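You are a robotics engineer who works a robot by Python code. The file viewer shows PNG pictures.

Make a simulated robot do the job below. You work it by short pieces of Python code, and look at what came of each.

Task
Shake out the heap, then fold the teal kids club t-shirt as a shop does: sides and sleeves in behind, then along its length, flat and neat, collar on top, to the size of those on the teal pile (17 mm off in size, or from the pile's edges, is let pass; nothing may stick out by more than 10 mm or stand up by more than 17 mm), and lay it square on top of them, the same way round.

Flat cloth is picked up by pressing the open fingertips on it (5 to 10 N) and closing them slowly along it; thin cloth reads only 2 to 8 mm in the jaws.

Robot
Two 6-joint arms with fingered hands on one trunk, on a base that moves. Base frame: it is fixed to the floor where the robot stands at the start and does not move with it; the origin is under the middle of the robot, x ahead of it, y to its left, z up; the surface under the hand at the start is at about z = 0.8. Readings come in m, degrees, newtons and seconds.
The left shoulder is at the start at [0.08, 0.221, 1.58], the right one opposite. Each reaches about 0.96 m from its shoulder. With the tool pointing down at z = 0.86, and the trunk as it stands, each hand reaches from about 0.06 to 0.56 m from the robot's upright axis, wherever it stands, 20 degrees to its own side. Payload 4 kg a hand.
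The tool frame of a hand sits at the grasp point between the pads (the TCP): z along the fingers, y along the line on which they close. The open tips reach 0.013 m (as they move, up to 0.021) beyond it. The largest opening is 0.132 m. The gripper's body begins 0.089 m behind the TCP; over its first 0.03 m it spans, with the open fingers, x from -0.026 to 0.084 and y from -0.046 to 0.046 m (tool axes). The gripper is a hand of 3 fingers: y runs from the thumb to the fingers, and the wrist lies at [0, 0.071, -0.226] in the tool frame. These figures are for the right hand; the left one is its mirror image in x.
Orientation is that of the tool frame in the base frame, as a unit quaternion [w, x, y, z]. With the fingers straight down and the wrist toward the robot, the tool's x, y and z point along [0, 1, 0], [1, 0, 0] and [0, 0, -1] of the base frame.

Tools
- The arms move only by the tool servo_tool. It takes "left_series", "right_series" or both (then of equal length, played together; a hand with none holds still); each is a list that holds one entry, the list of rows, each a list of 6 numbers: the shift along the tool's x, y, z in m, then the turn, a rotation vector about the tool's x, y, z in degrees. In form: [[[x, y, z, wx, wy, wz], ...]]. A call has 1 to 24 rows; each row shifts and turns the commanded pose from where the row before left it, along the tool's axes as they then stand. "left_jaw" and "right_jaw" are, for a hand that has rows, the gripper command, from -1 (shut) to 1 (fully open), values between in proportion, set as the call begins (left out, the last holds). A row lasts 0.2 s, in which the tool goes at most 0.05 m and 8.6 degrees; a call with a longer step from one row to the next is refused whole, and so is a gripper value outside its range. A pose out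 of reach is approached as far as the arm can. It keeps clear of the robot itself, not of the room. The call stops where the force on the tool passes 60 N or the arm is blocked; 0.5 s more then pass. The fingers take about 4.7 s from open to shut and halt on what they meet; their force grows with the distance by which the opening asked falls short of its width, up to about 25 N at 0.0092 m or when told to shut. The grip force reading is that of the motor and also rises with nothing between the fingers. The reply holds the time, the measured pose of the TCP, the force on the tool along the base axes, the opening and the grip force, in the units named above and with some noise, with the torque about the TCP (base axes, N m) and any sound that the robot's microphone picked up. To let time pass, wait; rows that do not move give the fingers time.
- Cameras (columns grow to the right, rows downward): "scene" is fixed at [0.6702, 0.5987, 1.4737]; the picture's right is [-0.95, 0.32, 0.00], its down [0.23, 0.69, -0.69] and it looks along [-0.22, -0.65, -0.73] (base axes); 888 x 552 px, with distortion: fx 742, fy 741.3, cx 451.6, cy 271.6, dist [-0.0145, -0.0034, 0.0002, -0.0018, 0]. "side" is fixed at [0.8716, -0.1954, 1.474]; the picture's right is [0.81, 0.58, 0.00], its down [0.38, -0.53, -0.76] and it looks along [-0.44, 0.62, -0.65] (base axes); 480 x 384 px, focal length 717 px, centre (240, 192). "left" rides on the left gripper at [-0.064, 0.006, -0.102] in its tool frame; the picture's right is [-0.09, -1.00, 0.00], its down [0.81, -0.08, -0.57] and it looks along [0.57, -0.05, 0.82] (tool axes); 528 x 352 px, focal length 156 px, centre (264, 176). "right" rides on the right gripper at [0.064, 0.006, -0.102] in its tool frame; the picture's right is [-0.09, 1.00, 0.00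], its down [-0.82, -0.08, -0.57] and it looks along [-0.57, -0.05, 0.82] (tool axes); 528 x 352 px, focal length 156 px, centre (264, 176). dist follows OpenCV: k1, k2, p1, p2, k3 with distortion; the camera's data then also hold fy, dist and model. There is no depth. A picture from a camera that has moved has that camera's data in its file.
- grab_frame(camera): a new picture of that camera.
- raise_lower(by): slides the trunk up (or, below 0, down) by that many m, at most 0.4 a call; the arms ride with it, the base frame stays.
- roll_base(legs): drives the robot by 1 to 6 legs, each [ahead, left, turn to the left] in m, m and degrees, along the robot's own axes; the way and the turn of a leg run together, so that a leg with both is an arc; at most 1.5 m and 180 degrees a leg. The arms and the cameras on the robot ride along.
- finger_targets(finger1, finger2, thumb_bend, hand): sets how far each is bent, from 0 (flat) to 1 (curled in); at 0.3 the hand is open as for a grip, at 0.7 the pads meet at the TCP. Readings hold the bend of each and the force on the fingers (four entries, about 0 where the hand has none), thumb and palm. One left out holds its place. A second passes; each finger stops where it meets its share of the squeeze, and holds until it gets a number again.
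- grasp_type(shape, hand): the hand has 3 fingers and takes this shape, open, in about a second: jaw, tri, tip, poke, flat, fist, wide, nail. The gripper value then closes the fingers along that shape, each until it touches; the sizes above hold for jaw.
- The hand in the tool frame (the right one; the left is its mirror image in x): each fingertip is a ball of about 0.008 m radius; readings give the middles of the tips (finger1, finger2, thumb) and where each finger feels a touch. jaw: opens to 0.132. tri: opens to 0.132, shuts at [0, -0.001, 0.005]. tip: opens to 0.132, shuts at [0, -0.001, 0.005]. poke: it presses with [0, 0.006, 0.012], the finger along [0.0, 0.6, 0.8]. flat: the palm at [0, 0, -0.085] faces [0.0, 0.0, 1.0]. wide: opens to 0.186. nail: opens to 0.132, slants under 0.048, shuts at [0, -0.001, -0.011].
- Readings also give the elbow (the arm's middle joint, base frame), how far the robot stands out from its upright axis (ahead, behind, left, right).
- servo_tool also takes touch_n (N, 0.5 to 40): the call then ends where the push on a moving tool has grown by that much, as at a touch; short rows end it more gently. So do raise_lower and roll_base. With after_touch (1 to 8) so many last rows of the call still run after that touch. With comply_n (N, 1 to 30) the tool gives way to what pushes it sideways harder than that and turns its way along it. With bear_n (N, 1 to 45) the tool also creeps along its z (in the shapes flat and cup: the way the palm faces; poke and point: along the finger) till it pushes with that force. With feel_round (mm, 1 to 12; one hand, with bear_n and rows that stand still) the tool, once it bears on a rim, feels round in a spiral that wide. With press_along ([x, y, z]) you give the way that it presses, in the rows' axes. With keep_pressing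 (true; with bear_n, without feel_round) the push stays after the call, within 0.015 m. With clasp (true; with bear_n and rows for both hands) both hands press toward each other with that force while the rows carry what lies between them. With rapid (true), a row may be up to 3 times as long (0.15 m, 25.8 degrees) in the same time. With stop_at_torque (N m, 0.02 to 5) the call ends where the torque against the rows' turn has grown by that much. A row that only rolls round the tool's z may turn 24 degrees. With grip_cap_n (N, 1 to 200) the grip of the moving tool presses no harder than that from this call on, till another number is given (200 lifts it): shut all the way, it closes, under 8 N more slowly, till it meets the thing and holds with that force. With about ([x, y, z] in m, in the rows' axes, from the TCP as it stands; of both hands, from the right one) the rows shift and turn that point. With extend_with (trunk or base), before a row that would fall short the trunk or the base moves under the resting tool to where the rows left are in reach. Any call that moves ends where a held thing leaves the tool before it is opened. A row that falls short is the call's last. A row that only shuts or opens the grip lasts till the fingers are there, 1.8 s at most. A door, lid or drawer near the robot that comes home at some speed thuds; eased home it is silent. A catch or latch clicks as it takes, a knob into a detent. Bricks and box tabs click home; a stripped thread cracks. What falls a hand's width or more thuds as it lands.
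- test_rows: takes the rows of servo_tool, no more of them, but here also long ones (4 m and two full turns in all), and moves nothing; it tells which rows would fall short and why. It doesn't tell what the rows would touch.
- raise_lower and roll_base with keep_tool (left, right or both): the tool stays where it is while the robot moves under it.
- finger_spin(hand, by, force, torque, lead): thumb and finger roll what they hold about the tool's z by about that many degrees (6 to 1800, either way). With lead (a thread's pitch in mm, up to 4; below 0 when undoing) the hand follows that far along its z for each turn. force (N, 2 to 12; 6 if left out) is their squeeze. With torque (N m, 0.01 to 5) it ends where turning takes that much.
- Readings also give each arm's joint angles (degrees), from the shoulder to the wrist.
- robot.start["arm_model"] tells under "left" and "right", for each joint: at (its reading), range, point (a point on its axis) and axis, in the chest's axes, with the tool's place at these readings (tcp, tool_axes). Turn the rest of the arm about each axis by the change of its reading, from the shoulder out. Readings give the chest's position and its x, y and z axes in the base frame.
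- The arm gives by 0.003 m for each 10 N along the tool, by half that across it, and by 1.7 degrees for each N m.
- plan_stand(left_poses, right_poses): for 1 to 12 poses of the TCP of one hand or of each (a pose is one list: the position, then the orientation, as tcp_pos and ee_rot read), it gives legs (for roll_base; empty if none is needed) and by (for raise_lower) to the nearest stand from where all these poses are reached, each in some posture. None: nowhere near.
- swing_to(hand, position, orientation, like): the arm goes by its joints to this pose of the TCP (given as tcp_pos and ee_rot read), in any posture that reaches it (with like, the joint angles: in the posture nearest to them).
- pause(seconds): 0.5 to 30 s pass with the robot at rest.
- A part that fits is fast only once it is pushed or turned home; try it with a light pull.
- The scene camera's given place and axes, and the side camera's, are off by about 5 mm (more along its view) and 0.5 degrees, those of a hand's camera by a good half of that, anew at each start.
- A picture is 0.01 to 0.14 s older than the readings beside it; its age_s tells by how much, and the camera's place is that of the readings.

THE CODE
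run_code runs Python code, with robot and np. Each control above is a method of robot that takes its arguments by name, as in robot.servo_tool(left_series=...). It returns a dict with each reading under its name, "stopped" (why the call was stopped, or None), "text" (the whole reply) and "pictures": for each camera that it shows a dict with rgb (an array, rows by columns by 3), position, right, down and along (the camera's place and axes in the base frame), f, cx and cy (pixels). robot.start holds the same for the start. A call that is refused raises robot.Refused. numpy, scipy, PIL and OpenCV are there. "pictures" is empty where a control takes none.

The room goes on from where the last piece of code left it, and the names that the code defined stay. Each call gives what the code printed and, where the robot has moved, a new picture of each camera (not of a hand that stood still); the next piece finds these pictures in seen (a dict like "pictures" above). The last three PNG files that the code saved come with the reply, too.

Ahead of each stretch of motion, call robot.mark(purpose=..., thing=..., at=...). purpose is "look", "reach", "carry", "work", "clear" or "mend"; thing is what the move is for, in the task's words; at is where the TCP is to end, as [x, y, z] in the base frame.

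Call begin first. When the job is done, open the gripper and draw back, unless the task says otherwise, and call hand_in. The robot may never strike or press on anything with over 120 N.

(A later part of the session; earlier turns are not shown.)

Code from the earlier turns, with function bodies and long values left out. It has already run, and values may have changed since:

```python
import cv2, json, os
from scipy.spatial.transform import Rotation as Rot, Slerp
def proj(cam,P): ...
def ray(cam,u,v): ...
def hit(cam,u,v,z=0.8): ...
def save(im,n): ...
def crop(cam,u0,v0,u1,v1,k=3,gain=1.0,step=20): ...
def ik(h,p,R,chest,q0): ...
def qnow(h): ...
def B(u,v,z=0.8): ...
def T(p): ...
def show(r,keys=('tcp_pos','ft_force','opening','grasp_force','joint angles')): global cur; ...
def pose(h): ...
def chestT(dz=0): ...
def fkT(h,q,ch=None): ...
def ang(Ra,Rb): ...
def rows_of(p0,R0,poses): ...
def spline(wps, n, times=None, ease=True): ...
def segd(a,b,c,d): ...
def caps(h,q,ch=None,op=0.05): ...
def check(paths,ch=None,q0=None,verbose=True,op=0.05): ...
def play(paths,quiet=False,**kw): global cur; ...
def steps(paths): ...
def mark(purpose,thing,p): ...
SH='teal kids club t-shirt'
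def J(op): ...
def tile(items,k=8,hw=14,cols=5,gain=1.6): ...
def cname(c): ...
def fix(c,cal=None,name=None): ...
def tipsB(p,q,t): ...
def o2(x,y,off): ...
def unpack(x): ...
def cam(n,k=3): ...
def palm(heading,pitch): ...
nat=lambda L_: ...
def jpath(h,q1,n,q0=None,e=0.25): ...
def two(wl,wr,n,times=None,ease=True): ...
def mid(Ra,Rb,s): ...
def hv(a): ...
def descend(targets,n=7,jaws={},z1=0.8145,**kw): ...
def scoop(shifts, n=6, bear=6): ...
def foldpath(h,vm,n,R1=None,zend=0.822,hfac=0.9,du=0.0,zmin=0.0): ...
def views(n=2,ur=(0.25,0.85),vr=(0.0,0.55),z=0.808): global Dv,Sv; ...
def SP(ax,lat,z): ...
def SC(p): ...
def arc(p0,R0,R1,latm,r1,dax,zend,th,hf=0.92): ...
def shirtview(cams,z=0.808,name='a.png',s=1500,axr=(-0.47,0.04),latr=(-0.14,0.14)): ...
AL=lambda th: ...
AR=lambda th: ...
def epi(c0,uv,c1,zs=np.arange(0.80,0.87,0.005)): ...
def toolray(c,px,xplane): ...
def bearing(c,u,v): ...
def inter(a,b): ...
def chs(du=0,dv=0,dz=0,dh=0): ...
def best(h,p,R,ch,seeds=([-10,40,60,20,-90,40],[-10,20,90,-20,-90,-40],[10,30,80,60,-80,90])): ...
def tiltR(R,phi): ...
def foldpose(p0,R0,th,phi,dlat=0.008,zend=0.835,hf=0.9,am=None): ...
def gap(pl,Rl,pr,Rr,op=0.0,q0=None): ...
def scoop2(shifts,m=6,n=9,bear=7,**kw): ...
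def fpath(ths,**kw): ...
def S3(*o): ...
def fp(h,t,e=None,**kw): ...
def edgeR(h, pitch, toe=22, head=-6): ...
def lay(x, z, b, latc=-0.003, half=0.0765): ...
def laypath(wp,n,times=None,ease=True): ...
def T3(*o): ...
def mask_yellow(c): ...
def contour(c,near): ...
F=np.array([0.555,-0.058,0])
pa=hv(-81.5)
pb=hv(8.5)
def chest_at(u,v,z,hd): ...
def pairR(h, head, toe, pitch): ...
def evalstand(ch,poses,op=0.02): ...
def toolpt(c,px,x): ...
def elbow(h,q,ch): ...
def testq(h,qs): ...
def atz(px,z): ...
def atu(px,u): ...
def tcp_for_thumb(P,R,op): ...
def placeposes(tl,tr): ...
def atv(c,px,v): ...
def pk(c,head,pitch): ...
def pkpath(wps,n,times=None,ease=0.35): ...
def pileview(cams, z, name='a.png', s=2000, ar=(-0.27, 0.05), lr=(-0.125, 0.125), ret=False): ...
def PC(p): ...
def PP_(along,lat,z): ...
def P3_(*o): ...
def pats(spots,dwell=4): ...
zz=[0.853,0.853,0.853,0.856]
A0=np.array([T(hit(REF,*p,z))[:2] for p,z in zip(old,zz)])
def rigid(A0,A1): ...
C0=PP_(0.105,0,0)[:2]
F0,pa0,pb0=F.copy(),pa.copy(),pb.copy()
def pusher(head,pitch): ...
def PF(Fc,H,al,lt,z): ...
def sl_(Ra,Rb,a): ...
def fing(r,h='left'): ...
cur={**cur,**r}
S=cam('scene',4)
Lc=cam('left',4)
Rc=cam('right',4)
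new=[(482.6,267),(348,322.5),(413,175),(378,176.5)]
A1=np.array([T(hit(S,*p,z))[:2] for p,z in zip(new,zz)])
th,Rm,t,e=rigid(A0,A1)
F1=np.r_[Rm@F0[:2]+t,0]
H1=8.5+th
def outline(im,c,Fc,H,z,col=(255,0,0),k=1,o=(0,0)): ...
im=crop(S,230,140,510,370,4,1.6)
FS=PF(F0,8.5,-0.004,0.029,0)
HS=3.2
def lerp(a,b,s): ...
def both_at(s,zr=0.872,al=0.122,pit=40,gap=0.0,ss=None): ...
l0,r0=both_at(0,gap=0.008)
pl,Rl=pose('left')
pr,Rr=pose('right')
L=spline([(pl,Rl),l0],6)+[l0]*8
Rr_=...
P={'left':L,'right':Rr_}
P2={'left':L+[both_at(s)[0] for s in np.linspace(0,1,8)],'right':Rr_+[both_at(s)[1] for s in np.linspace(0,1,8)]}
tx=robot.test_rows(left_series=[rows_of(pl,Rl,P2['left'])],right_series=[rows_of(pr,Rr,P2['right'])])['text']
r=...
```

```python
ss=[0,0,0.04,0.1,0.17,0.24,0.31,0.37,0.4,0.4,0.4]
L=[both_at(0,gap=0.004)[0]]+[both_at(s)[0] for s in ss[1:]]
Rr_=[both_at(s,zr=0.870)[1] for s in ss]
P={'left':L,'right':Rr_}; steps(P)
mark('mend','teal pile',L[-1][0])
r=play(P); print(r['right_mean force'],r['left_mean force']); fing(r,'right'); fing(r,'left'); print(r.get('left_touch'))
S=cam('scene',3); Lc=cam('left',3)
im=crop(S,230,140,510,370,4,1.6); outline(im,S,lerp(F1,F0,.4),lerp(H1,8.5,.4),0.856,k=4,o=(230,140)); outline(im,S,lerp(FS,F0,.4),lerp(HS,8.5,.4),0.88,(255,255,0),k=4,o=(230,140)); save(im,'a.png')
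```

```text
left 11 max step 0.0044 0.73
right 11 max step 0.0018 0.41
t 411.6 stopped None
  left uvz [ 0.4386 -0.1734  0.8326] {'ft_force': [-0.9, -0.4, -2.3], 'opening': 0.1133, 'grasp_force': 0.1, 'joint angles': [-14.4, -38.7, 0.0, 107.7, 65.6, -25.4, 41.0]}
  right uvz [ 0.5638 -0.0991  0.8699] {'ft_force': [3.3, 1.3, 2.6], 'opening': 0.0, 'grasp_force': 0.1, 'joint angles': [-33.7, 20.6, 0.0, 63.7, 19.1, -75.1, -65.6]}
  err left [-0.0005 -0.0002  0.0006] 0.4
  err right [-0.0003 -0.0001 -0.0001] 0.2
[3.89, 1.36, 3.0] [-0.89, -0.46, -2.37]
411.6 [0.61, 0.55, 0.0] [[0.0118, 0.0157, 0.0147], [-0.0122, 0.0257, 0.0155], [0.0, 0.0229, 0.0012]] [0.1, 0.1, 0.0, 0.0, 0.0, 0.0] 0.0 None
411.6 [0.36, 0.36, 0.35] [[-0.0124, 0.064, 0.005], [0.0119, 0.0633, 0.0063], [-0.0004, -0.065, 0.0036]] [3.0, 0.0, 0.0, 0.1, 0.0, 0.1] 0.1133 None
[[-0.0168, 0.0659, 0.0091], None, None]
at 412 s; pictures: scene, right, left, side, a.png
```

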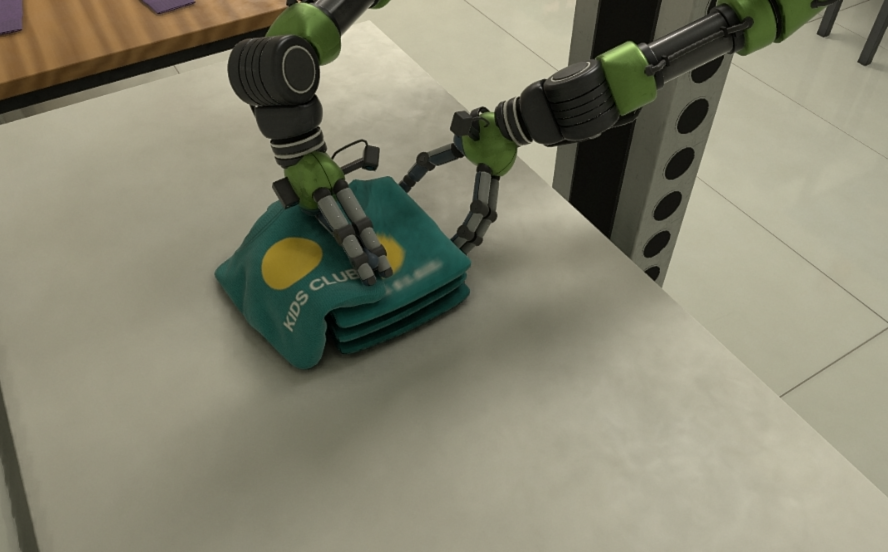

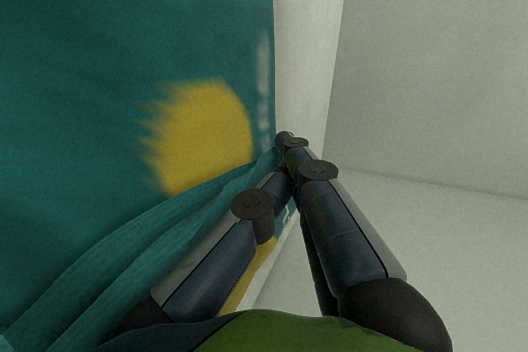

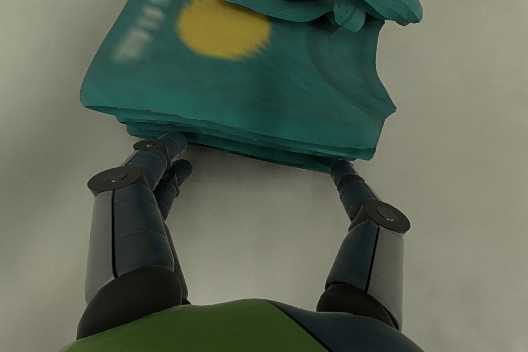

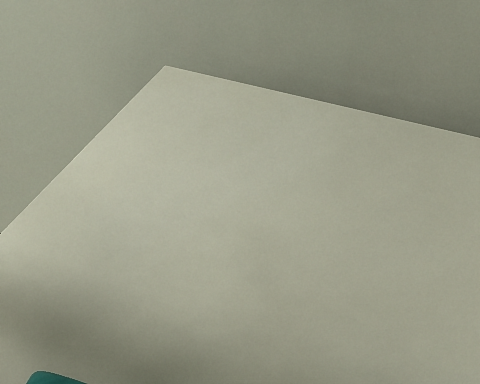

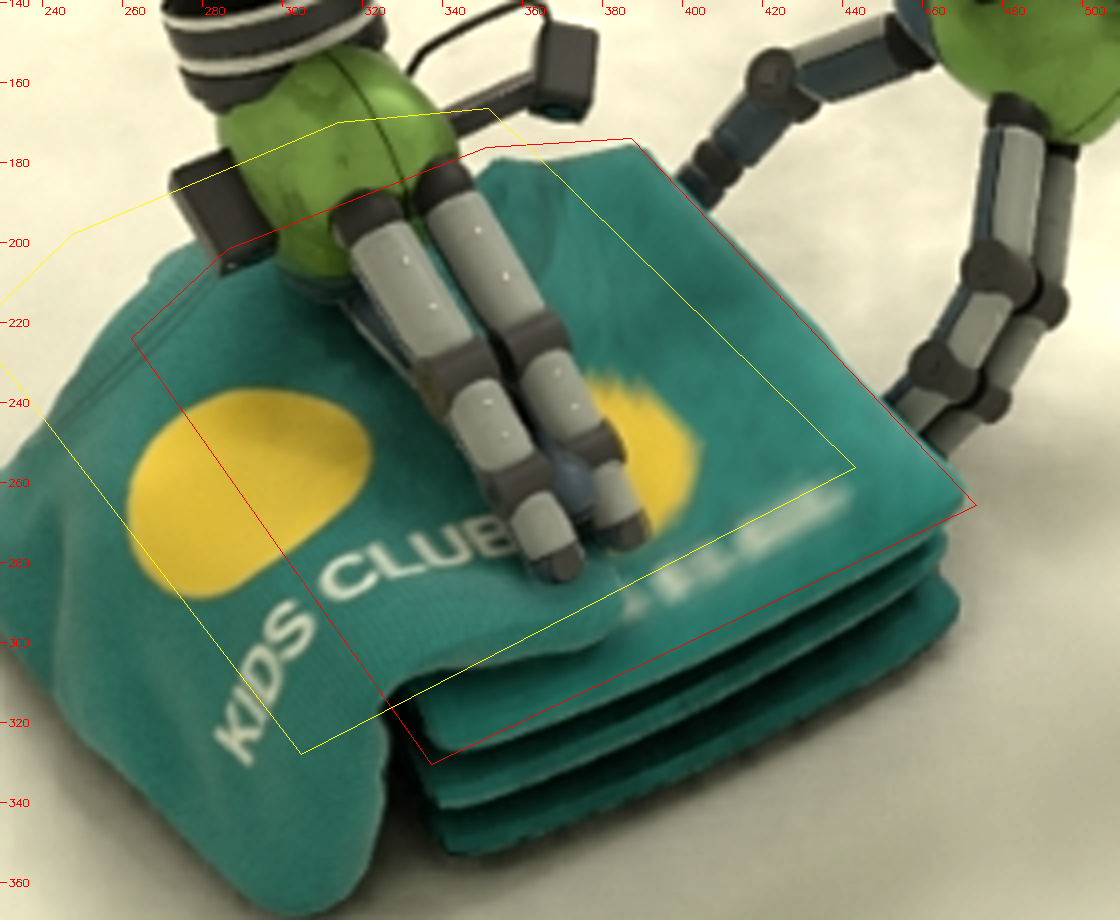

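```python
S=cam('scene',5); Lc=cam('left',4); Rc=cam('right',4)
save(crop(S,200,150,490,390,5,1.9),'a.png')
new=[(470,263),(340.5,327),(388,176),(353,179)]
A1=np.array([T(hit(S,*p,z))[:2] for p,z in zip(new,zz)]); th,Rm,t,e=rigid(A0,A1); print(th,e,Rm@C0+t-C0)
F2=np.r_[Rm@F0[:2]+t,0]; H2=8.5+th; print(F2,H2)
F[:]=F2; pa[:]=hv(H2-90); pb[:]=hv(H2)
for nm,p,z in (('far fold corner',(305,367),0.805),('far shoulder',(216,272),0.805),('far edge mid',(250,322),0.805),('mouth',(326,335),0.82),('near fold',(383,297),0.87),('fold at pile edge',(335,306),0.872)):
    print(nm,PC(T(hit(S,*p,z))))
save(np.hstack([pileview([S],0.808,s=2000,ar=(-0.30,0.06),lr=(-0.22,0.1),ret=True),pileview([S],0.872,s=2000,ar=(-0.30,0.06),lr=(-0.22,0.1),ret=True)]),'b.png')
save(np.vstack([crop(Lc,60,0,460,180,3,1.9,20),crop(Rc,0,100,400,352,3,1.9,20)]),'c.png')
```

```text
-4.729350299251371 [0.001  0.0005 0.0011 0.0009] [-0.02779209  0.01076403]
[ 0.53582281 -0.04630993  0.        ] 3.7706497007486286
far fold corner [0.0178 0.1294 0.805 ]
far shoulder [0.2114 0.1538 0.805 ]
far edge mid [0.1125 0.1526 0.805 ]
mouth [0.0331 0.093  0.82  ]
near fold [0.0057 0.0311 0.87  ]
fold at pile edge [0.0223 0.0808 0.872 ]
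at 412 s; pictures: a.png, b.png, c.png
```

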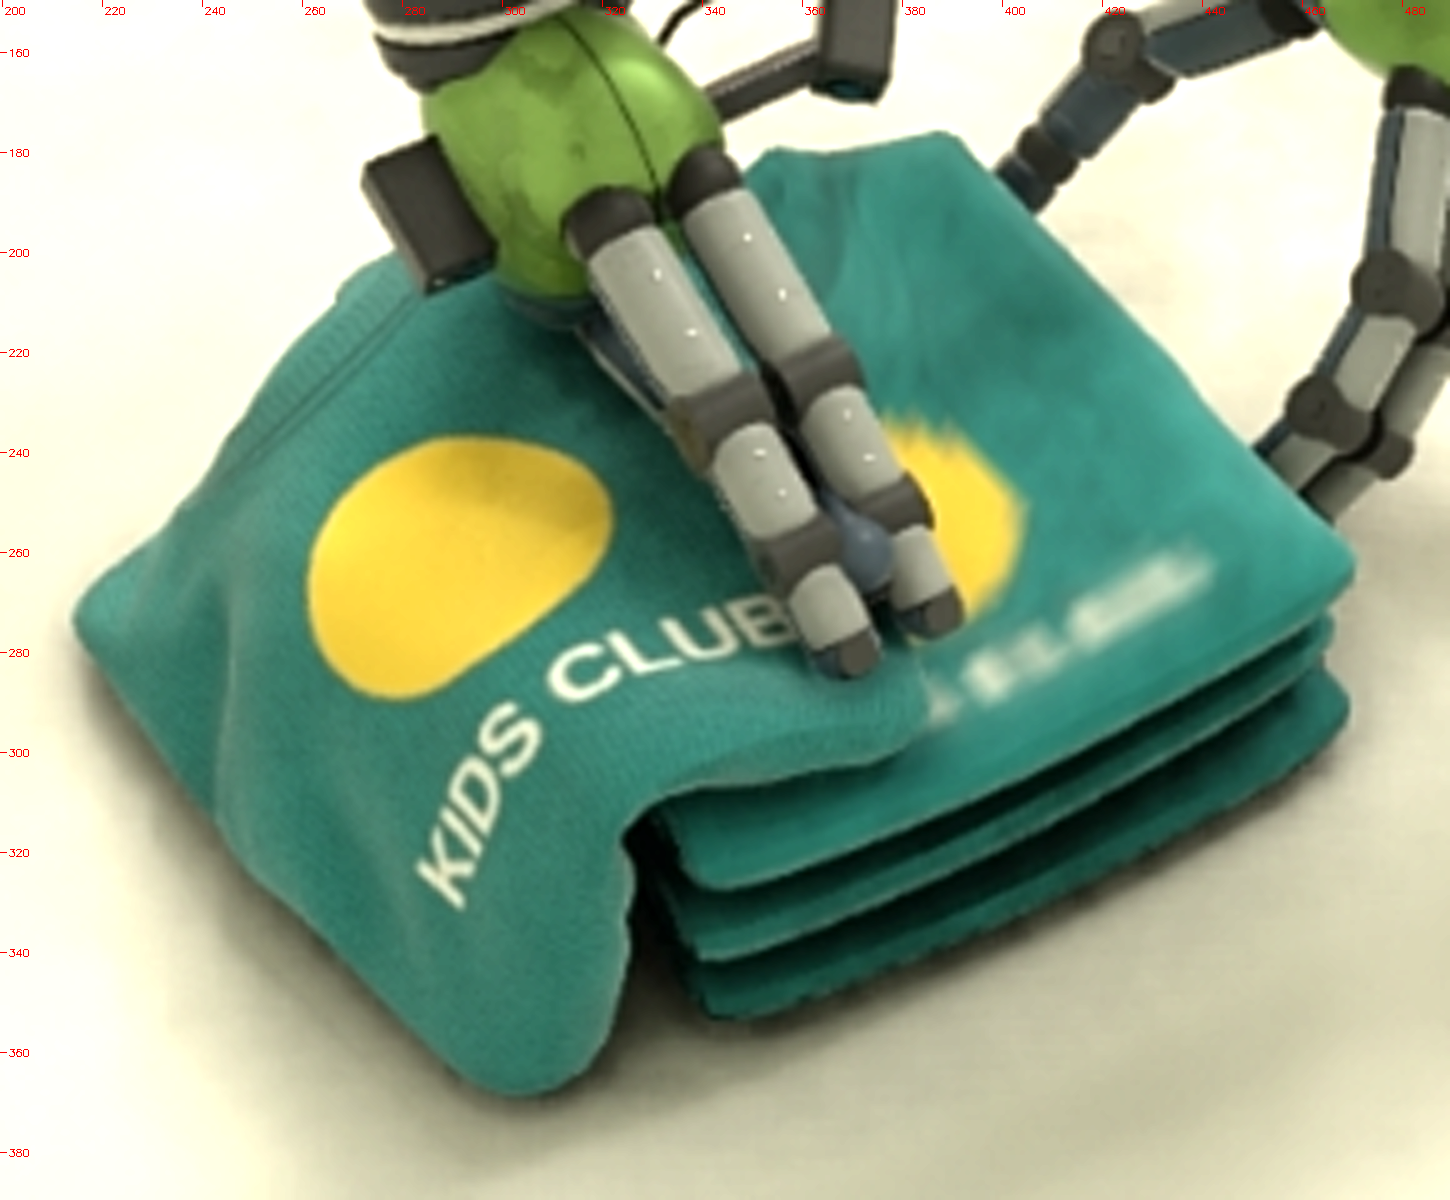

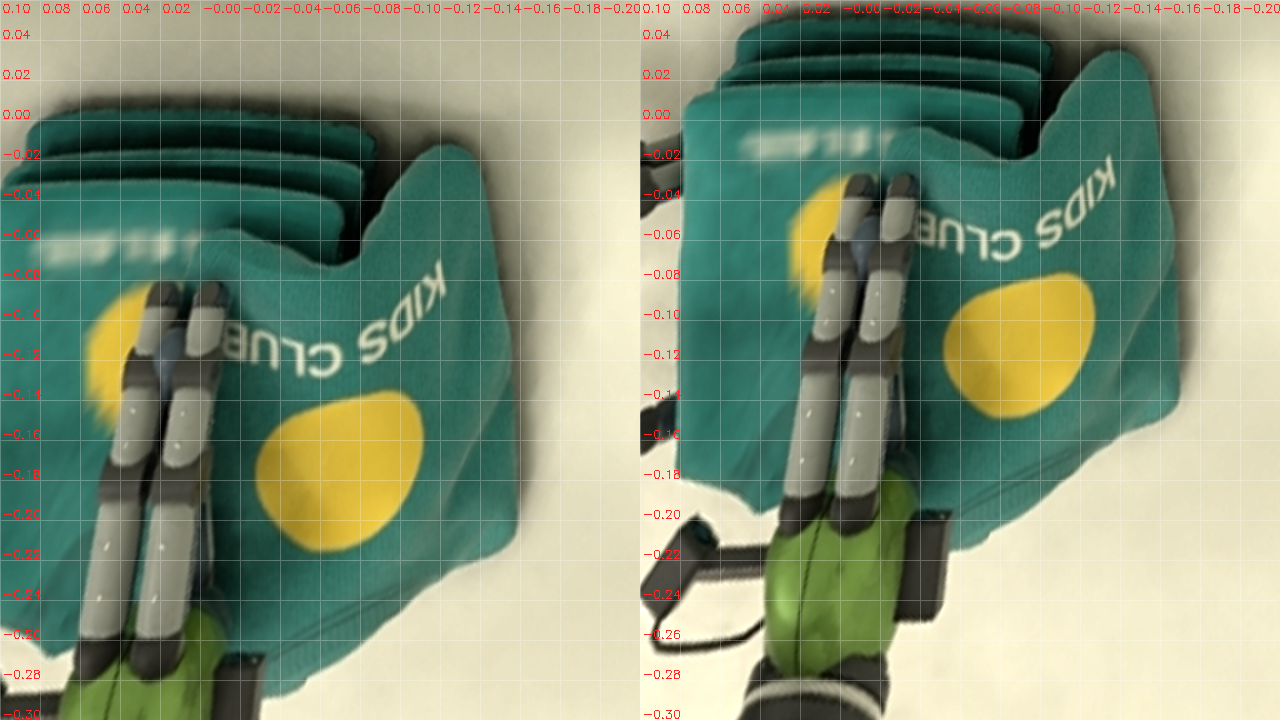

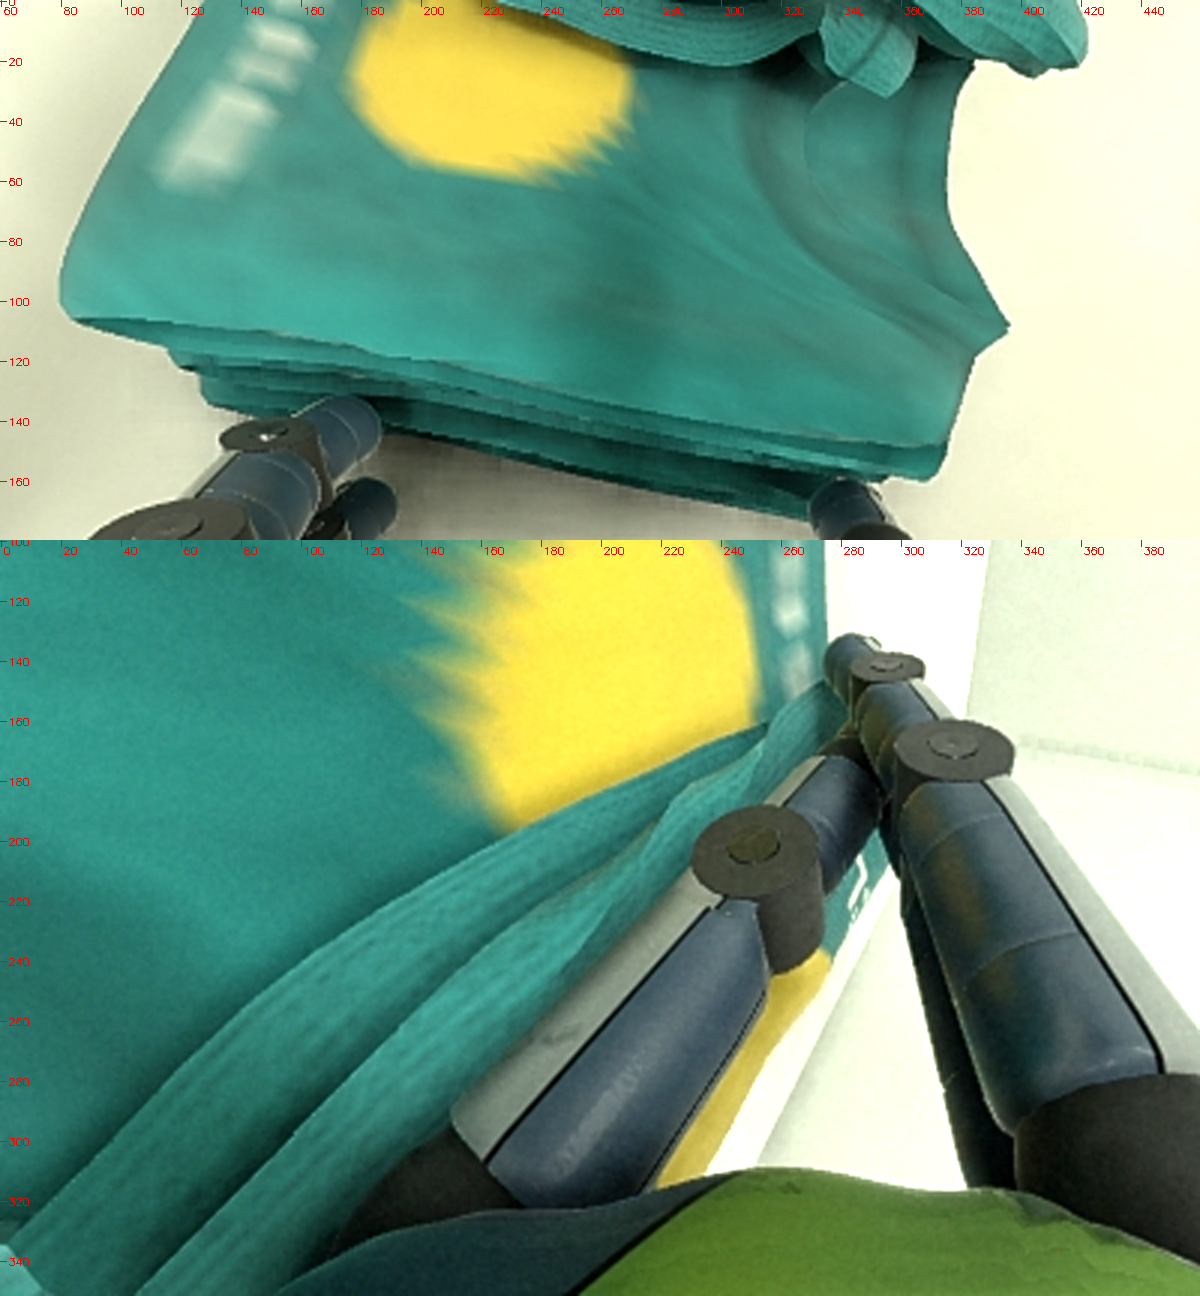

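```python
def toolpt(c,u,v,x,h):
    p,R=pose(h); o=R.T@(T(c['position'])-p); d=R.T@T(ray(c,u,v)); return (o+d*(x-o[0])/d[0]).round(4)
print('left thumb knuckle',toolpt(Lc,388,213,-0.012,'left'),'right flat knuckle',toolpt(Rc,251,203,0.012,'right'))
print('left finger knuckle',toolpt(Lc,112,178,-0.024,'left'),toolpt(Lc,148,146,-0.022,'left'))
pl,Rl=pose('left'); HL=H2-90
RL=palm(HL,20); hovL=PP_(-0.055,0.102,0.868)
print('angle',ang(Rl,RL))
w=[(pl,Rl),(pl+[-0.018,0.004,0.004],Rl),(np.array([0.415,-0.10,0.885]),mid(Rl,RL,0.2)),(np.array([0.47,-0.005,0.925]),mid(Rl,RL,0.55)),(np.array([0.575,0.025,0.905]),mid(Rl,RL,0.88)),(hovL,RL)]
L=spline(w,22,times=[0,2,6.5,12.5,18,22],ease=False)
P={'left':L}; steps(P); Q=check(P,op=0.09); print(Q['left'][::2].round()); print([elbow('left',q,chestT()).tolist() for q in Q['left'][:8]])
print(robot.test_rows(left_series=[rows_of(pl,Rl,L+[(PP_(0.03,0.102,0.862),RL)])])['text'][:500])
```

```text
left thumb knuckle [-0.012  -0.0605 -0.0518] right flat knuckle [ 0.012  -0.0015 -0.0518]
left finger knuckle [-0.024   0.0555 -0.0546] [-0.022   0.062  -0.0228]
angle 153.4640890597756
left 22 max step 0.0231 9.21
left maxerr 0.0131 at 11 qmin [ -14.  -42.   35.   26. -115. -124.] qmax [ 60.  35. 111.  72. -25.  40.] maxdq 19.4 end [  33.   35.   35.   26.  -86. -124.]
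arm gap [ 0.058 17.     5.     5.   ]
[[ -14.  -40.  108.   67.  -25.   40.]
 [  -2.  -42.  109.   72.  -38.   22.]
 [  36.  -41.  111.   65.  -77.   -3.]
 [  56.  -35.  110.   56. -101.  -21.]
 [  60.  -25.  106.   52. -113.  -37.]
 [  58.  -16.  100.   48. -115.  -52.]
 [  54.   -6.   92.   43. -115.  -68.]
 [  49.    5.   81.   37. -115.  -84.]
 [  43.   15.   68.   32. -108. -100.]
 [  39.   23.   57.   29. -101. -111.]
 [  35.   30.   44.   27.  -92. -120.]]
[[-0.128, 0.272, -0.313], [-0.135, 0.271, -0.308], [-0.146, 0.227, -0.305], [-0.138, 0.154, -0.304], [-0.101, 0.093, -0.308], [-0.059, 0.067, -0.317], [-0.028, 0.068, -0.329], [-0.005, 0.085, -0.342]]
left hand would fall short: row 4, 5, 6, 7, 8, 9, 10, 11, 12, 13, 14, 15, 16, 17, 18, 19, 20, 21, 22, 23 (row 4: the arm would meet the robot's body; short by 0.007 m and 3.0 degrees; another posture of the arm reaches the last pose; with extend_with the robot looks for a place from which the rows are in reach)
left fingertips at the last pose, as now bent (base frame): [[0.637, 0.038, 0.92], [0.66, 0.043, 0.92], [0.636, 0.085, 0.8]]
at 412 s; pictures: scene, side
```

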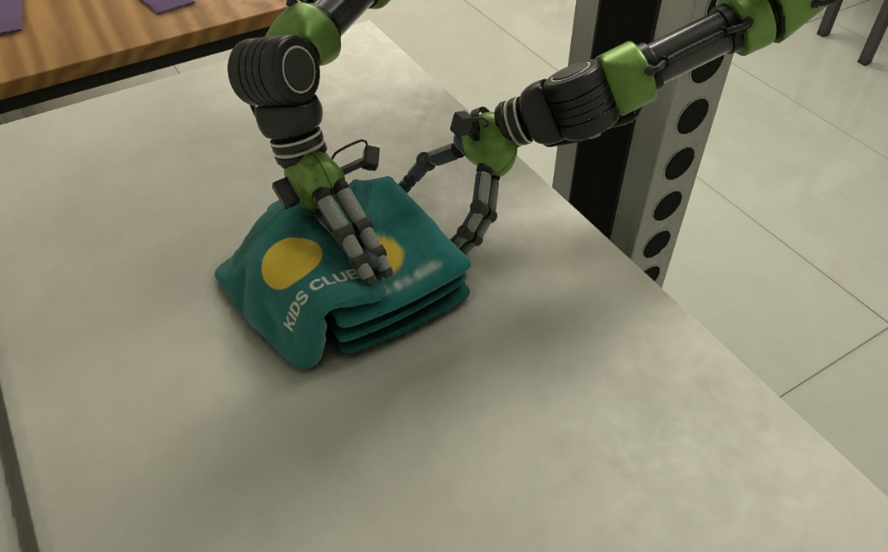

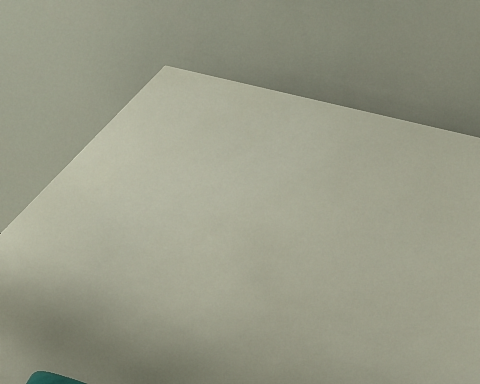

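```python
from scipy.optimize import least_squares
from scipy.interpolate import CubicSpline
ch=chestT(); qa=qnow('left'); qb,e=ik('left',hovL,RL,ch,np.array([33,35,35,26,-86,-124.])); print(qa,qb,e)
def boxd(p,lo=(-0.005,-0.09,0.7),hi=(0.225,0.09,0.865)):
    c=PC_(p); d=np.maximum(np.maximum(np.array(lo)-c,c-np.array(hi)),0); 
    return np.linalg.norm(d) if d.any() else -min(np.min(c-np.array(lo)),np.min(np.array(hi)-c))
def PC_(p): d=np.array(p)-F; return np.array([d@pa,d@pb,p[2]])
def handpts(h,p,R,op):
    sx=1 if h=='right' else -1
    pts=[([0,-op/2-.008,.004],.008),([0,-op/4-.032,-.052],.012),([.012,op/2+.008,.005],.008),([-.012,op/2+.008,.005],.008),([.012,op/4+.03,-.054],.012),([-.012,op/4+.03,-.054],.012),([0,-.018,-.11],.03),([0,.018,-.11],.03),([sx*.066,.006,-.11],.018)]
    return [(p+R@np.array(a),r) for a,r in pts]
capR=caps('right',qnow('right'),ch,0.02)
N=21; sN=np.arange(1,N+1)/N
def qpath(x):
    K=np.vstack([qa,x.reshape(-1,6),qb]); return CubicSpline(np.linspace(0,1,len(K)),K,bc_type='natural')(sN)
def res(x):
    Qs=qpath(x); out=[]; pp,Rp_=pl,Rl; prev=None
    for i,q in enumerate(Qs):
        p,R,PP=fkT('left',q,ch); el=(ch[1].T@(PP[2]-ch[0]))
        out.append(max(0,0.2-el[1])*60); out.append(max(0,abs(q[4])-108)*0.1)
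        m=min(0.022,0.008*(i+1))
        hp_=handpts('left',p,R,0.10)
        out+= [max(0,m-(boxd(a)-r))*100 for a,r in hp_]
        out+= [max(0,0.80+(0.012 if i<N-2 else 0.004)-(a[2]-r))*100 for a,r in hp_]
        cl=caps('left',q,ch,0.10)
        out.append(max(0,0.04-min(segd(a,b,c,d)-r-s for a,b,r in cl[2:] for c,d,s in capR[2:]))*80)
        st=np.r_[(p-pp)/0.05,Rot.from_matrix(Rp_.T@R).as_rotvec()/np.radians(8.6)]
        out+=list(st*0.5); out.append(max(0,np.linalg.norm(st[3:])-0.95)*10)
        pp,Rp_=p,R
    return np.array(out)
x0=np.array([lerp(qa,qb,s) for s in (0.2,0.4,0.6,0.8)]).ravel()
sol=least_squares(res,x0,diff_step=None,x_scale=10,max_nfev=25); print(sol.cost)
Qs=qpath(sol.x); L=[fkT('left',q,ch)[:2] for q in Qs]
print(np.array([np.r_[p.round(3),PC(p)[:2],min(boxd(a)-r for a,r in handpts('left',p,R,0.1)).round(3),elbow('left',q,ch)[1]] for (p,R),q in zip(L,Qs)]))
P={'left':L}; steps(P); Q=check(P,op=0.1)
print(robot.test_rows(left_series=[rows_of(pl,Rl,L+[(PP_(-0.01,0.102,0.864),RL),(PP_(0.03,0.102,0.862),RL)])])['text'][:500])
```

```text
[-14.4 -38.7 107.7  65.6 -25.4  41. ] [  33.29266096   34.66922495   35.04834416   25.94940971  -85.87705104
 -124.48284203] 2.3226384929823032e-14
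21.07652536103645
[[ 0.427  -0.201   0.845   0.1475 -0.1187  0.005   0.309 ]
 [ 0.417  -0.23    0.864   0.1754 -0.1306  0.016   0.344 ]
 [ 0.4    -0.256   0.888   0.1999 -0.1495  0.04    0.377 ]
 [ 0.375  -0.271   0.912   0.2134 -0.1754  0.07    0.409 ]
 [ 0.345  -0.271   0.937   0.2122 -0.2051  0.105   0.44  ]
 [ 0.319  -0.266   0.957   0.2049 -0.2313  0.136   0.461 ]
 [ 0.3    -0.268   0.967   0.2056 -0.2496  0.155   0.458 ]
 [ 0.301  -0.286   0.962   0.2242 -0.2505  0.153   0.415 ]
 [ 0.349  -0.312   0.944   0.2528 -0.2042  0.112   0.322 ]
 [ 0.458  -0.291   0.925   0.2392 -0.0941  0.054   0.226 ]
 [ 0.571  -0.176   0.928   0.1315  0.0262  0.013   0.21  ]
 [ 0.617  -0.009   0.96   -0.0316  0.0832  0.041   0.28  ]
 [ 0.614   0.108   0.998  -0.1489  0.0885  0.137   0.36  ]
 [ 0.627   0.136   1.011  -0.1758  0.1026  0.167   0.398 ]
 [ 0.659   0.097   0.994  -0.1348  0.132   0.129   0.399 ]
 [ 0.684   0.023   0.958  -0.0598  0.1529  0.071   0.377 ]
 [ 0.689  -0.042   0.919   0.0056  0.1529  0.043   0.352 ]
 [ 0.68   -0.069   0.893   0.0318  0.142   0.031   0.339 ]
 [ 0.667  -0.062   0.878   0.0238  0.1297  0.032   0.338 ]
 [ 0.652  -0.03    0.87   -0.0086  0.1171  0.023   0.344 ]
 [ 0.634   0.015   0.868  -0.055   0.1021  0.053   0.354 ]]
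left 21 max step 0.1757 8.8
left maxerr 0.0000 at 10 qmin [ -57.  -58.   23.   26. -111. -124.] qmax [ 52.  37. 131.  59. -14.  66.] maxdq 23.5 end [  33.   35.   35.   26.  -86. -124.]
arm gap [-0.016 10.     5.     5.   ]
left hand would fall short: row 11, 12, 13, 14, 15, 16, 17, 18, 19, 20, 21, 22, 23 (row 11: the arm would meet the other arm; short by 0.111 m and 6.0 degrees; another posture of the arm reaches the last pose; with extend_with the robot looks for a place from which the rows are in reach)
left fingertips at the last pose, as now bent (base frame): [[0.637, 0.038, 0.92], [0.66, 0.043, 0.92], [0.636, 0.085, 0.799]]
at 412 s; pictures: scene, side
```

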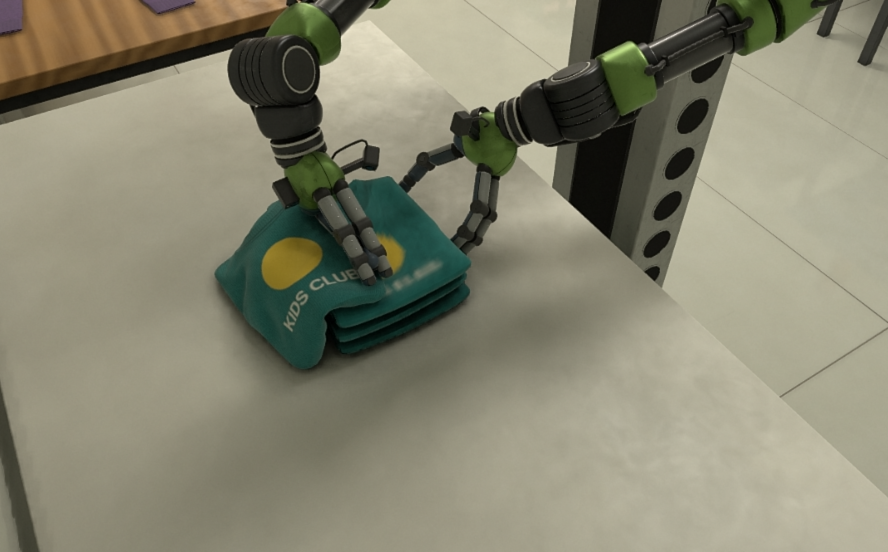

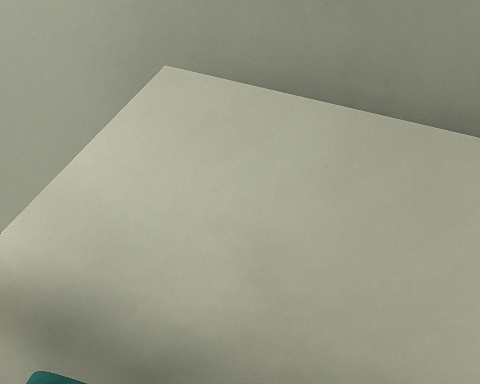

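```python
pl,Rl=pose('left'); pr,Rr=pose('right')
RR=palm(H2+90,20); hovR=PP_(0.30,0.115,0.90); hovL=PP_(-0.06,0.102,0.875)
w=[(pl,Rl),(pl+[-0.014,0.0,0.008],mid(Rl,RL,0.02)),(np.array([0.43,-0.185,0.91]),mid(Rl,RL,0.22)),(np.array([0.50,-0.165,0.965]),mid(Rl,RL,0.44)),(np.array([0.59,-0.07,0.975]),mid(Rl,RL,0.68)),(np.array([0.63,0.012,0.925]),mid(Rl,RL,0.89)),(hovL,RL)]
L=spline(w,23,times=[0,2,6.5,11,16,20.5,23],ease=False)
w=[(pr+[0,0,0.012],Rr),(pr+[0.005,-0.012,0.045],Rr),(PP_(0.17,0.07,0.935),mid(Rr,RR,0.6)),(PP_(0.27,0.108,0.915),RR),(hovR,RR)]
Rr_=[(pr+[0,0,0.004],Rr),(pr+[0,0,0.012],Rr)]+spline(w,12,times=[0,2,6.5,10,12],ease=False); Rr_+=[Rr_[-1]]*(23-len(Rr_))
P={'left':L,'right':Rr_}; steps(P); Q=check(P,op=0.09)
print(np.array([np.r_[p.round(3),min(boxd(a,hi=(0.24,0.12,0.89),lo=(-0.005,0.0,0.7))-r for a,r in handpts('left',p,R,0.1)).round(3),min(boxd(a)-r for a,r in handpts('left',p,R,0.11)).round(3),elbow('left',q,ch)[:2],q[4].round()] for (p,R),q in zip(L,Q['left'])]))
print(robot.test_rows(left_series=[rows_of(pl,Rl,L)],right_series=[rows_of(pr,Rr,Rr_)])['text'][:500])
```

```text
left 23 max step 0.0296 7.5
right 23 max step 0.0339 1.22
left maxerr 0.0000 at 22 qmin [ -14.  -43.   37.   26. -112. -124.] qmax [ 36.  34. 118.  71. -26.  37.] maxdq 11.2 end [  34.   34.   37.   26.  -87. -124.]
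right maxerr 0.0000 at 10 qmin [-33.  19.  55.  19. -87. -96.] qmax [ -2.  26.  75.  30. -75. -65.] maxdq 4.6 end [ -2.  26.  55.  30. -84. -96.]
arm gap [0.08 0.   4.   4.  ]
[[ 4.29e-01 -1.73e-01  8.35e-01  9.60e-02  6.00e-03 -1.28e-01  2.69e-01
  -2.60e+01]
 [ 4.25e-01 -1.73e-01  8.41e-01  1.00e-01  1.00e-02 -1.34e-01  2.69e-01
  -2.70e+01]
 [ 4.25e-01 -1.75e-01  8.51e-01  9.50e-02  5.00e-03 -1.41e-01  2.49e-01
  -3.40e+01]
 [ 4.26e-01 -1.78e-01  8.66e-01  9.00e-02  1.00e-02 -1.47e-01  2.31e-01
  -4.20e+01]
 [ 4.27e-01 -1.82e-01  8.85e-01  8.60e-02  1.40e-02 -1.50e-01  2.11e-01
  -4.90e+01]
 [ 4.29e-01 -1.85e-01  9.03e-01  8.70e-02  3.20e-02 -1.49e-01  1.90e-01
  -5.70e+01]
 [ 4.32e-01 -1.85e-01  9.17e-01  8.50e-02  4.60e-02 -1.40e-01  1.66e-01
  -6.60e+01]
 [ 4.44e-01 -1.82e-01  9.32e-01  8.00e-02  4.80e-02 -1.21e-01  1.52e-01
  -7.50e+01]
 [ 4.62e-01 -1.78e-01  9.47e-01  7.80e-02  4.90e-02 -9.70e-02  1.49e-01
  -8.20e+01]
 [ 4.81e-01 -1.72e-01  9.58e-01  8.20e-02  5.20e-02 -7.00e-02  1.55e-01
  -8.80e+01]
 [ 5.00e-01 -1.65e-01  9.65e-01  7.60e-02  5.50e-02 -4.10e-02  1.65e-01
  -9.30e+01]
 [ 5.18e-01 -1.54e-01  9.68e-01  6.10e-02  5.40e-02 -9.00e-03  1.77e-01
  -9.80e+01]
 [ 5.38e-01 -1.35e-01  9.71e-01  4.50e-02  5.30e-02  2.70e-02  1.93e-01
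  -1.03e+02]
 [ 5.58e-01 -1.13e-01  9.73e-01  3.30e-02  5.20e-02  6.40e-02  2.13e-01
  -1.07e+02]
 [ 5.76e-01 -9.10e-02  9.75e-01  2.90e-02  5.00e-02  9.80e-02  2.34e-01
  -1.09e+02]
 [ 5.90e-01 -7.00e-02  9.75e-01  2.70e-02  4.80e-02  1.28e-01  2.55e-01
  -1.11e+02]
 [ 6.02e-01 -4.90e-02  9.71e-01  2.10e-02  4.20e-02  1.56e-01  2.75e-01
  -1.12e+02]
 [ 6.13e-01 -2.70e-02  9.61e-01  1.10e-02  3.10e-02  1.83e-01  2.95e-01
  -1.10e+02]
 [ 6.22e-01 -7.00e-03  9.48e-01  2.40e-02  3.10e-02  2.08e-01  3.15e-01
  -1.08e+02]
 [ 6.28e-01  8.00e-03  9.33e-01  4.20e-02  4.30e-02  2.29e-01  3.31e-01
  -1.04e+02]
 [ 6.31e-01  1.50e-02  9.17e-01  5.20e-02  5.30e-02  2.45e-01  3.40e-01
  -1.00e+02]
 [ 6.33e-01  1.90e-02  8.97e-01  5.90e-02  6.10e-02  2.61e-01  3.48e-01
  -9.40e+01]
 [ 6.34e-01  2.00e-02  8.75e-01  4.10e-02  6.50e-02  2.77e-01  3.55e-01
  -8.70e+01]]
left hand would fall short: row 7, 8, 9, 10, 11, 12, 13, 14, 15, 16, 17, 18, 19, 20, 21 (row 7: the arm would meet the robot's body; short by 0.01 m and 5.0 degrees; another posture of the arm reaches the last pose; with extend_with the robot looks for a place from which the rows are in reach)
left fingertips at the last pose, as now bent (base frame): [[0.612, 0.124, 0.934], [0.636, 0.13, 0.933], [0.611, 0.171, 0.813]]
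right fingertips at the last pose, as now bent (base frame): [[0.709, -0.172
at 412 s; pictures: scene, side
```

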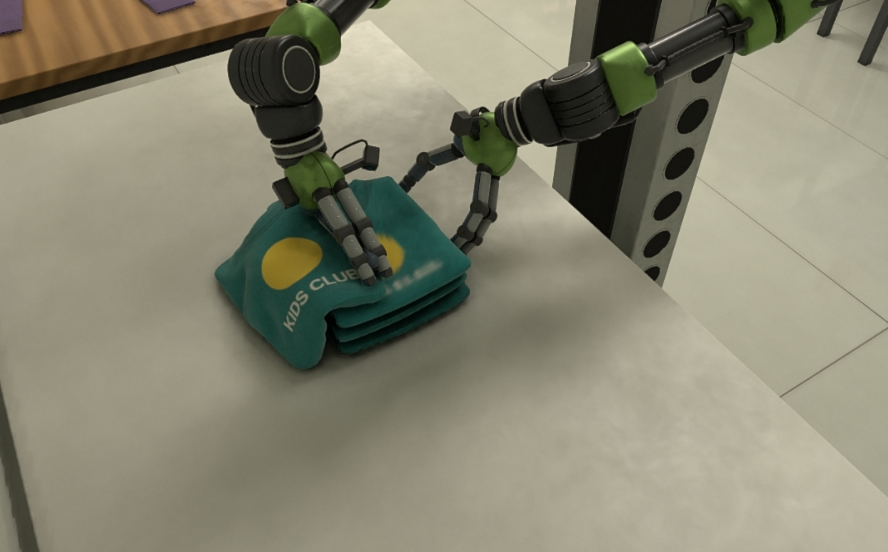

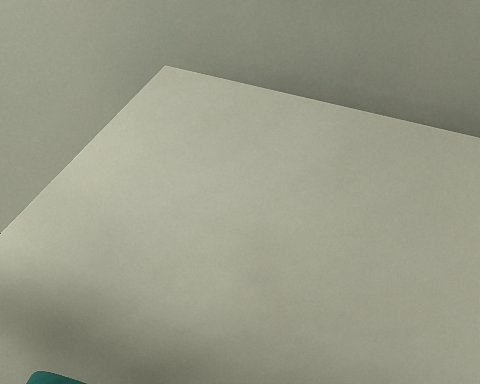

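```python
np.set_printoptions(suppress=True,linewidth=160)
w=[(pl,Rl),(pl+[-0.016,0.0,0.008],mid(Rl,RL,0.01)),(np.array([0.432,-0.205,0.91]),mid(Rl,RL,0.17)),(np.array([0.52,-0.185,0.965]),mid(Rl,RL,0.39)),(np.array([0.60,-0.055,0.98]),mid(Rl,RL,0.65)),(np.array([0.632,0.018,0.93]),mid(Rl,RL,0.88)),(hovL,RL)]
L=spline(w,23,times=[0,2,6.5,11,16,20.5,23],ease=False)
P={'left':L,'right':Rr_}; steps(P); Q=check(P,op=0.09)
A=np.array([np.r_[min(boxd(a,hi=(0.24,0.12,0.89),lo=(-0.005,0.0,0.7))-r for a,r in handpts('left',p,R,0.1)).round(3),min(boxd(a)-r for a,r in handpts('left',p,R,0.11)).round(3),elbow('left',q,ch)[1],q[4].round()] for (p,R),q in zip(L,Q['left'])]); print(A.T)
tx=robot.test_rows(left_series=[rows_of(pl,Rl,L)],right_series=[rows_of(pr,Rr,Rr_)])['text']; print(tx[:300])
if 'fall short' not in tx:
    mark('mend',SH,hovL)
    r=play(P,left_jaw=J(0.088))
    r=robot.grasp_type(shape='jaw',hand='right'); show(r); fing(r,'right')
```

```text
left 23 max step 0.0363 7.98
right 23 max step 0.0339 1.22
left maxerr 0.0000 at 22 qmin [ -15.  -43.   37.   26. -112. -124.] qmax [ 37.  34. 119.  69. -25.  39.] maxdq 11.5 end [  34.   34.   37.   26.  -87. -124.]
right maxerr 0.0000 at 10 qmin [-33.  19.  55.  19. -87. -96.] qmax [ -2.  26.  75.  30. -75. -65.] maxdq 4.6 end [ -2.  26.  55.  30. -84. -96.]
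arm gap [0.081 0.    4.    4.   ]
[[   0.098    0.103    0.099    0.094    0.09     0.089    0.087    0.076    0.069    0.074    0.061    0.05     0.04     0.037    0.036    0.033    0.027
     0.022    0.034    0.048    0.055    0.06     0.041]
 [   0.008    0.013    0.009    0.01     0.015    0.029    0.044    0.045    0.049    0.056    0.059    0.059    0.059    0.058    0.057    0.054    0.048
     0.04     0.042    0.051    0.056    0.061    0.065]
 [   0.272    0.275    0.267    0.27     0.273    0.267    0.241    0.208    0.189    0.183    0.183    0.186    0.196    0.214    0.238    0.261    0.282
     0.303    0.321    0.335    0.342    0.348    0.355]
 [ -25.     -26.     -29.     -31.     -34.     -38.     -47.     -58.     -68.     -77.     -83.     -91.     -98.    -105.    -109.    -112.    -112.
  -111.    -108.    -105.    -100.     -95.     -87.   ]]
left hand would fall short: row 10, 11, 12, 13, 14, 15, 16, 17, 18, 19, 20, 21 (row 10: the arm would meet the robot's body; short by 0.011 m and 3.0 degrees; another posture of the arm reaches the last pose; with extend_with the robot looks for a place from which the rows are in reach)
left fingert
at 412 s; pictures: scene, side
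```

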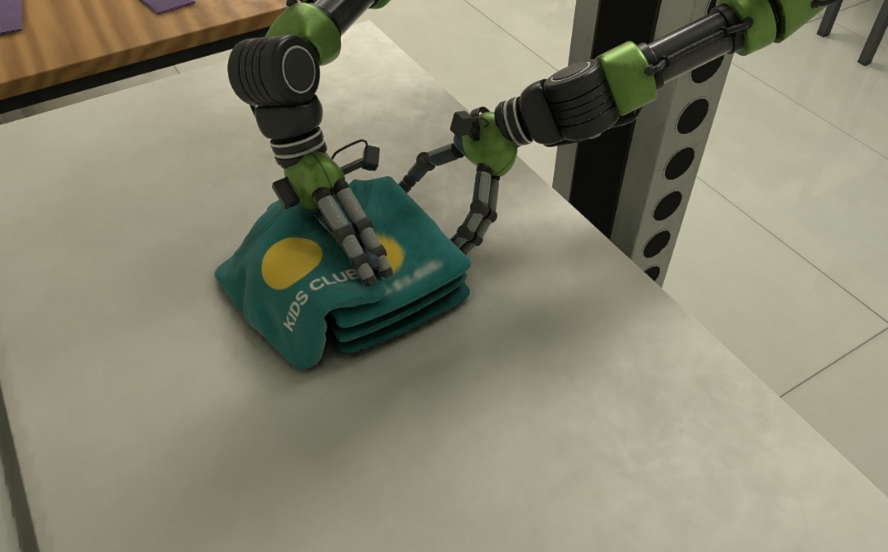

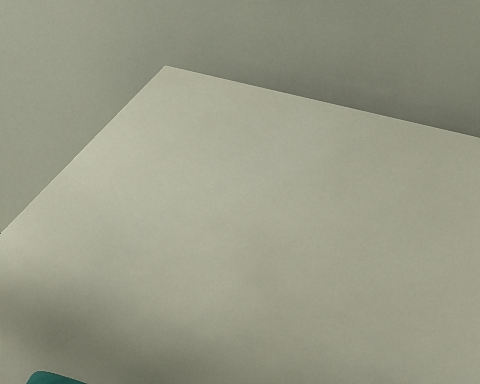

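```python
w=[(pl,Rl),(pl+[-0.016,0.0,0.008],mid(Rl,RL,0.01)),(np.array([0.434,-0.208,0.91]),mid(Rl,RL,0.165)),(np.array([0.528,-0.203,0.965]),mid(Rl,RL,0.385)),(np.array([0.603,-0.065,0.98]),mid(Rl,RL,0.65)),(np.array([0.632,0.018,0.93]),mid(Rl,RL,0.88)),(hovL,RL)]
L=spline(w,23,times=[0,2,6.5,11,16,20.5,23],ease=False)
P={'left':L,'right':Rr_}; steps(P); Q=check(P,op=0.09)
A=np.array([np.r_[min(boxd(a,hi=(0.24,0.12,0.89),lo=(-0.005,0.0,0.7))-r for a,r in handpts('left',p,R,0.1)).round(3),min(boxd(a)-r for a,r in handpts('left',p,R,0.11)).round(3),elbow('left',q,ch)[1],q[4].round()] for (p,R),q in zip(L,Q['left'])]); print(A.min(0))
tx=robot.test_rows(left_series=[rows_of(pl,Rl,L)],right_series=[rows_of(pr,Rr,Rr_)])['text']; print(tx[:300])
if 'fall short' not in tx:
    mark('mend',SH,hovL)
    r=play(P,left_jaw=J(0.088))
    r=robot.grasp_type(shape='jaw',hand='right'); show(r); fing(r,'right')
```

```text
left 23 max step 0.0386 8.13
right 23 max step 0.0339 1.22
left maxerr 0.0000 at 3 qmin [ -15.  -43.   37.   26. -112. -124.] qmax [ 37.  34. 119.  69. -25.  39.] maxdq 11.2 end [  34.   34.   37.   26.  -87. -124.]
right maxerr 0.0000 at 10 qmin [-33.  19.  55.  19. -87. -96.] qmax [ -2.  26.  75.  30. -75. -65.] maxdq 4.6 end [ -2.  26.  55.  30. -84. -96.]
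arm gap [0.081 0.    4.    4.   ]
[   0.019    0.008    0.194 -112.   ]
every row is in reach
left fingertips at the last pose, as now bent (base frame): [[0.612, 0.125, 0.934], [0.635, 0.13, 0.933], [0.611, 0.172, 0.813]]
right fingertips at the last pose, as now bent (base frame): [[0.709, -0.172, 0.911], [0.732, -0.164, 0.915], [0.724, -0.181, 0.923]]
t 418.8 stopped None
  left uvz [0.6346 0.0202 0.8752] {'ft_force': [0.4, -0.2, 0.3], 'opening': 0.0906, 'grasp_force': 0.0, 'joint angles': [33.8, 32.3, 0.0, 41.3, 25.5, -89.5, -123.5]}
  right uvz [ 0.6704 -0.3379  0.8998] {'ft_force': [2.3, 0.6, 1.4], 'opening': 0.1261, 'grasp_force': 0.1, 'joint angles': [-1.8, 24.5, 0.0, 58.4, 30.0, -85.0, -96.1]}
  err left [ 0.0009 -0.0001  0.0002] 0.4
  err right [ 0.0001  0.0002 -0.0002] 0.3
t 419.7 stopped None
  left uvz [0.6347 0.0202 0.8753] {'ft_force': [0.4, 0.0, 0.4], 'opening': 0.0906, 'grasp_force': 0.0, 'joint angles': [33.9, 32.3, 0.0, 41.3, 25.5, -89.4, -123.5]}
  right uvz [ 0.6704 -0.3379  0.8999] {'ft_force': [2.0, 0.3, 1.1], 'opening': 0.132, 'grasp_force': 0.1, 'joint angles': [-1.8, 24.5, 0.0, 58.4, 30.0, -85.0, -96.1]}
419.7 [0.3, 0.29, 0.23] [[0.0122, 0.0742, 0.0049], [-0.0124, 0.0738, 0.007], [0.0003, -0.0703, 0.0066]] [0.1, 0.1, 0.0, 0.0, 0.0, 0.0] 0.132 None
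at 420 s; pictures: scene, right, left, side
```

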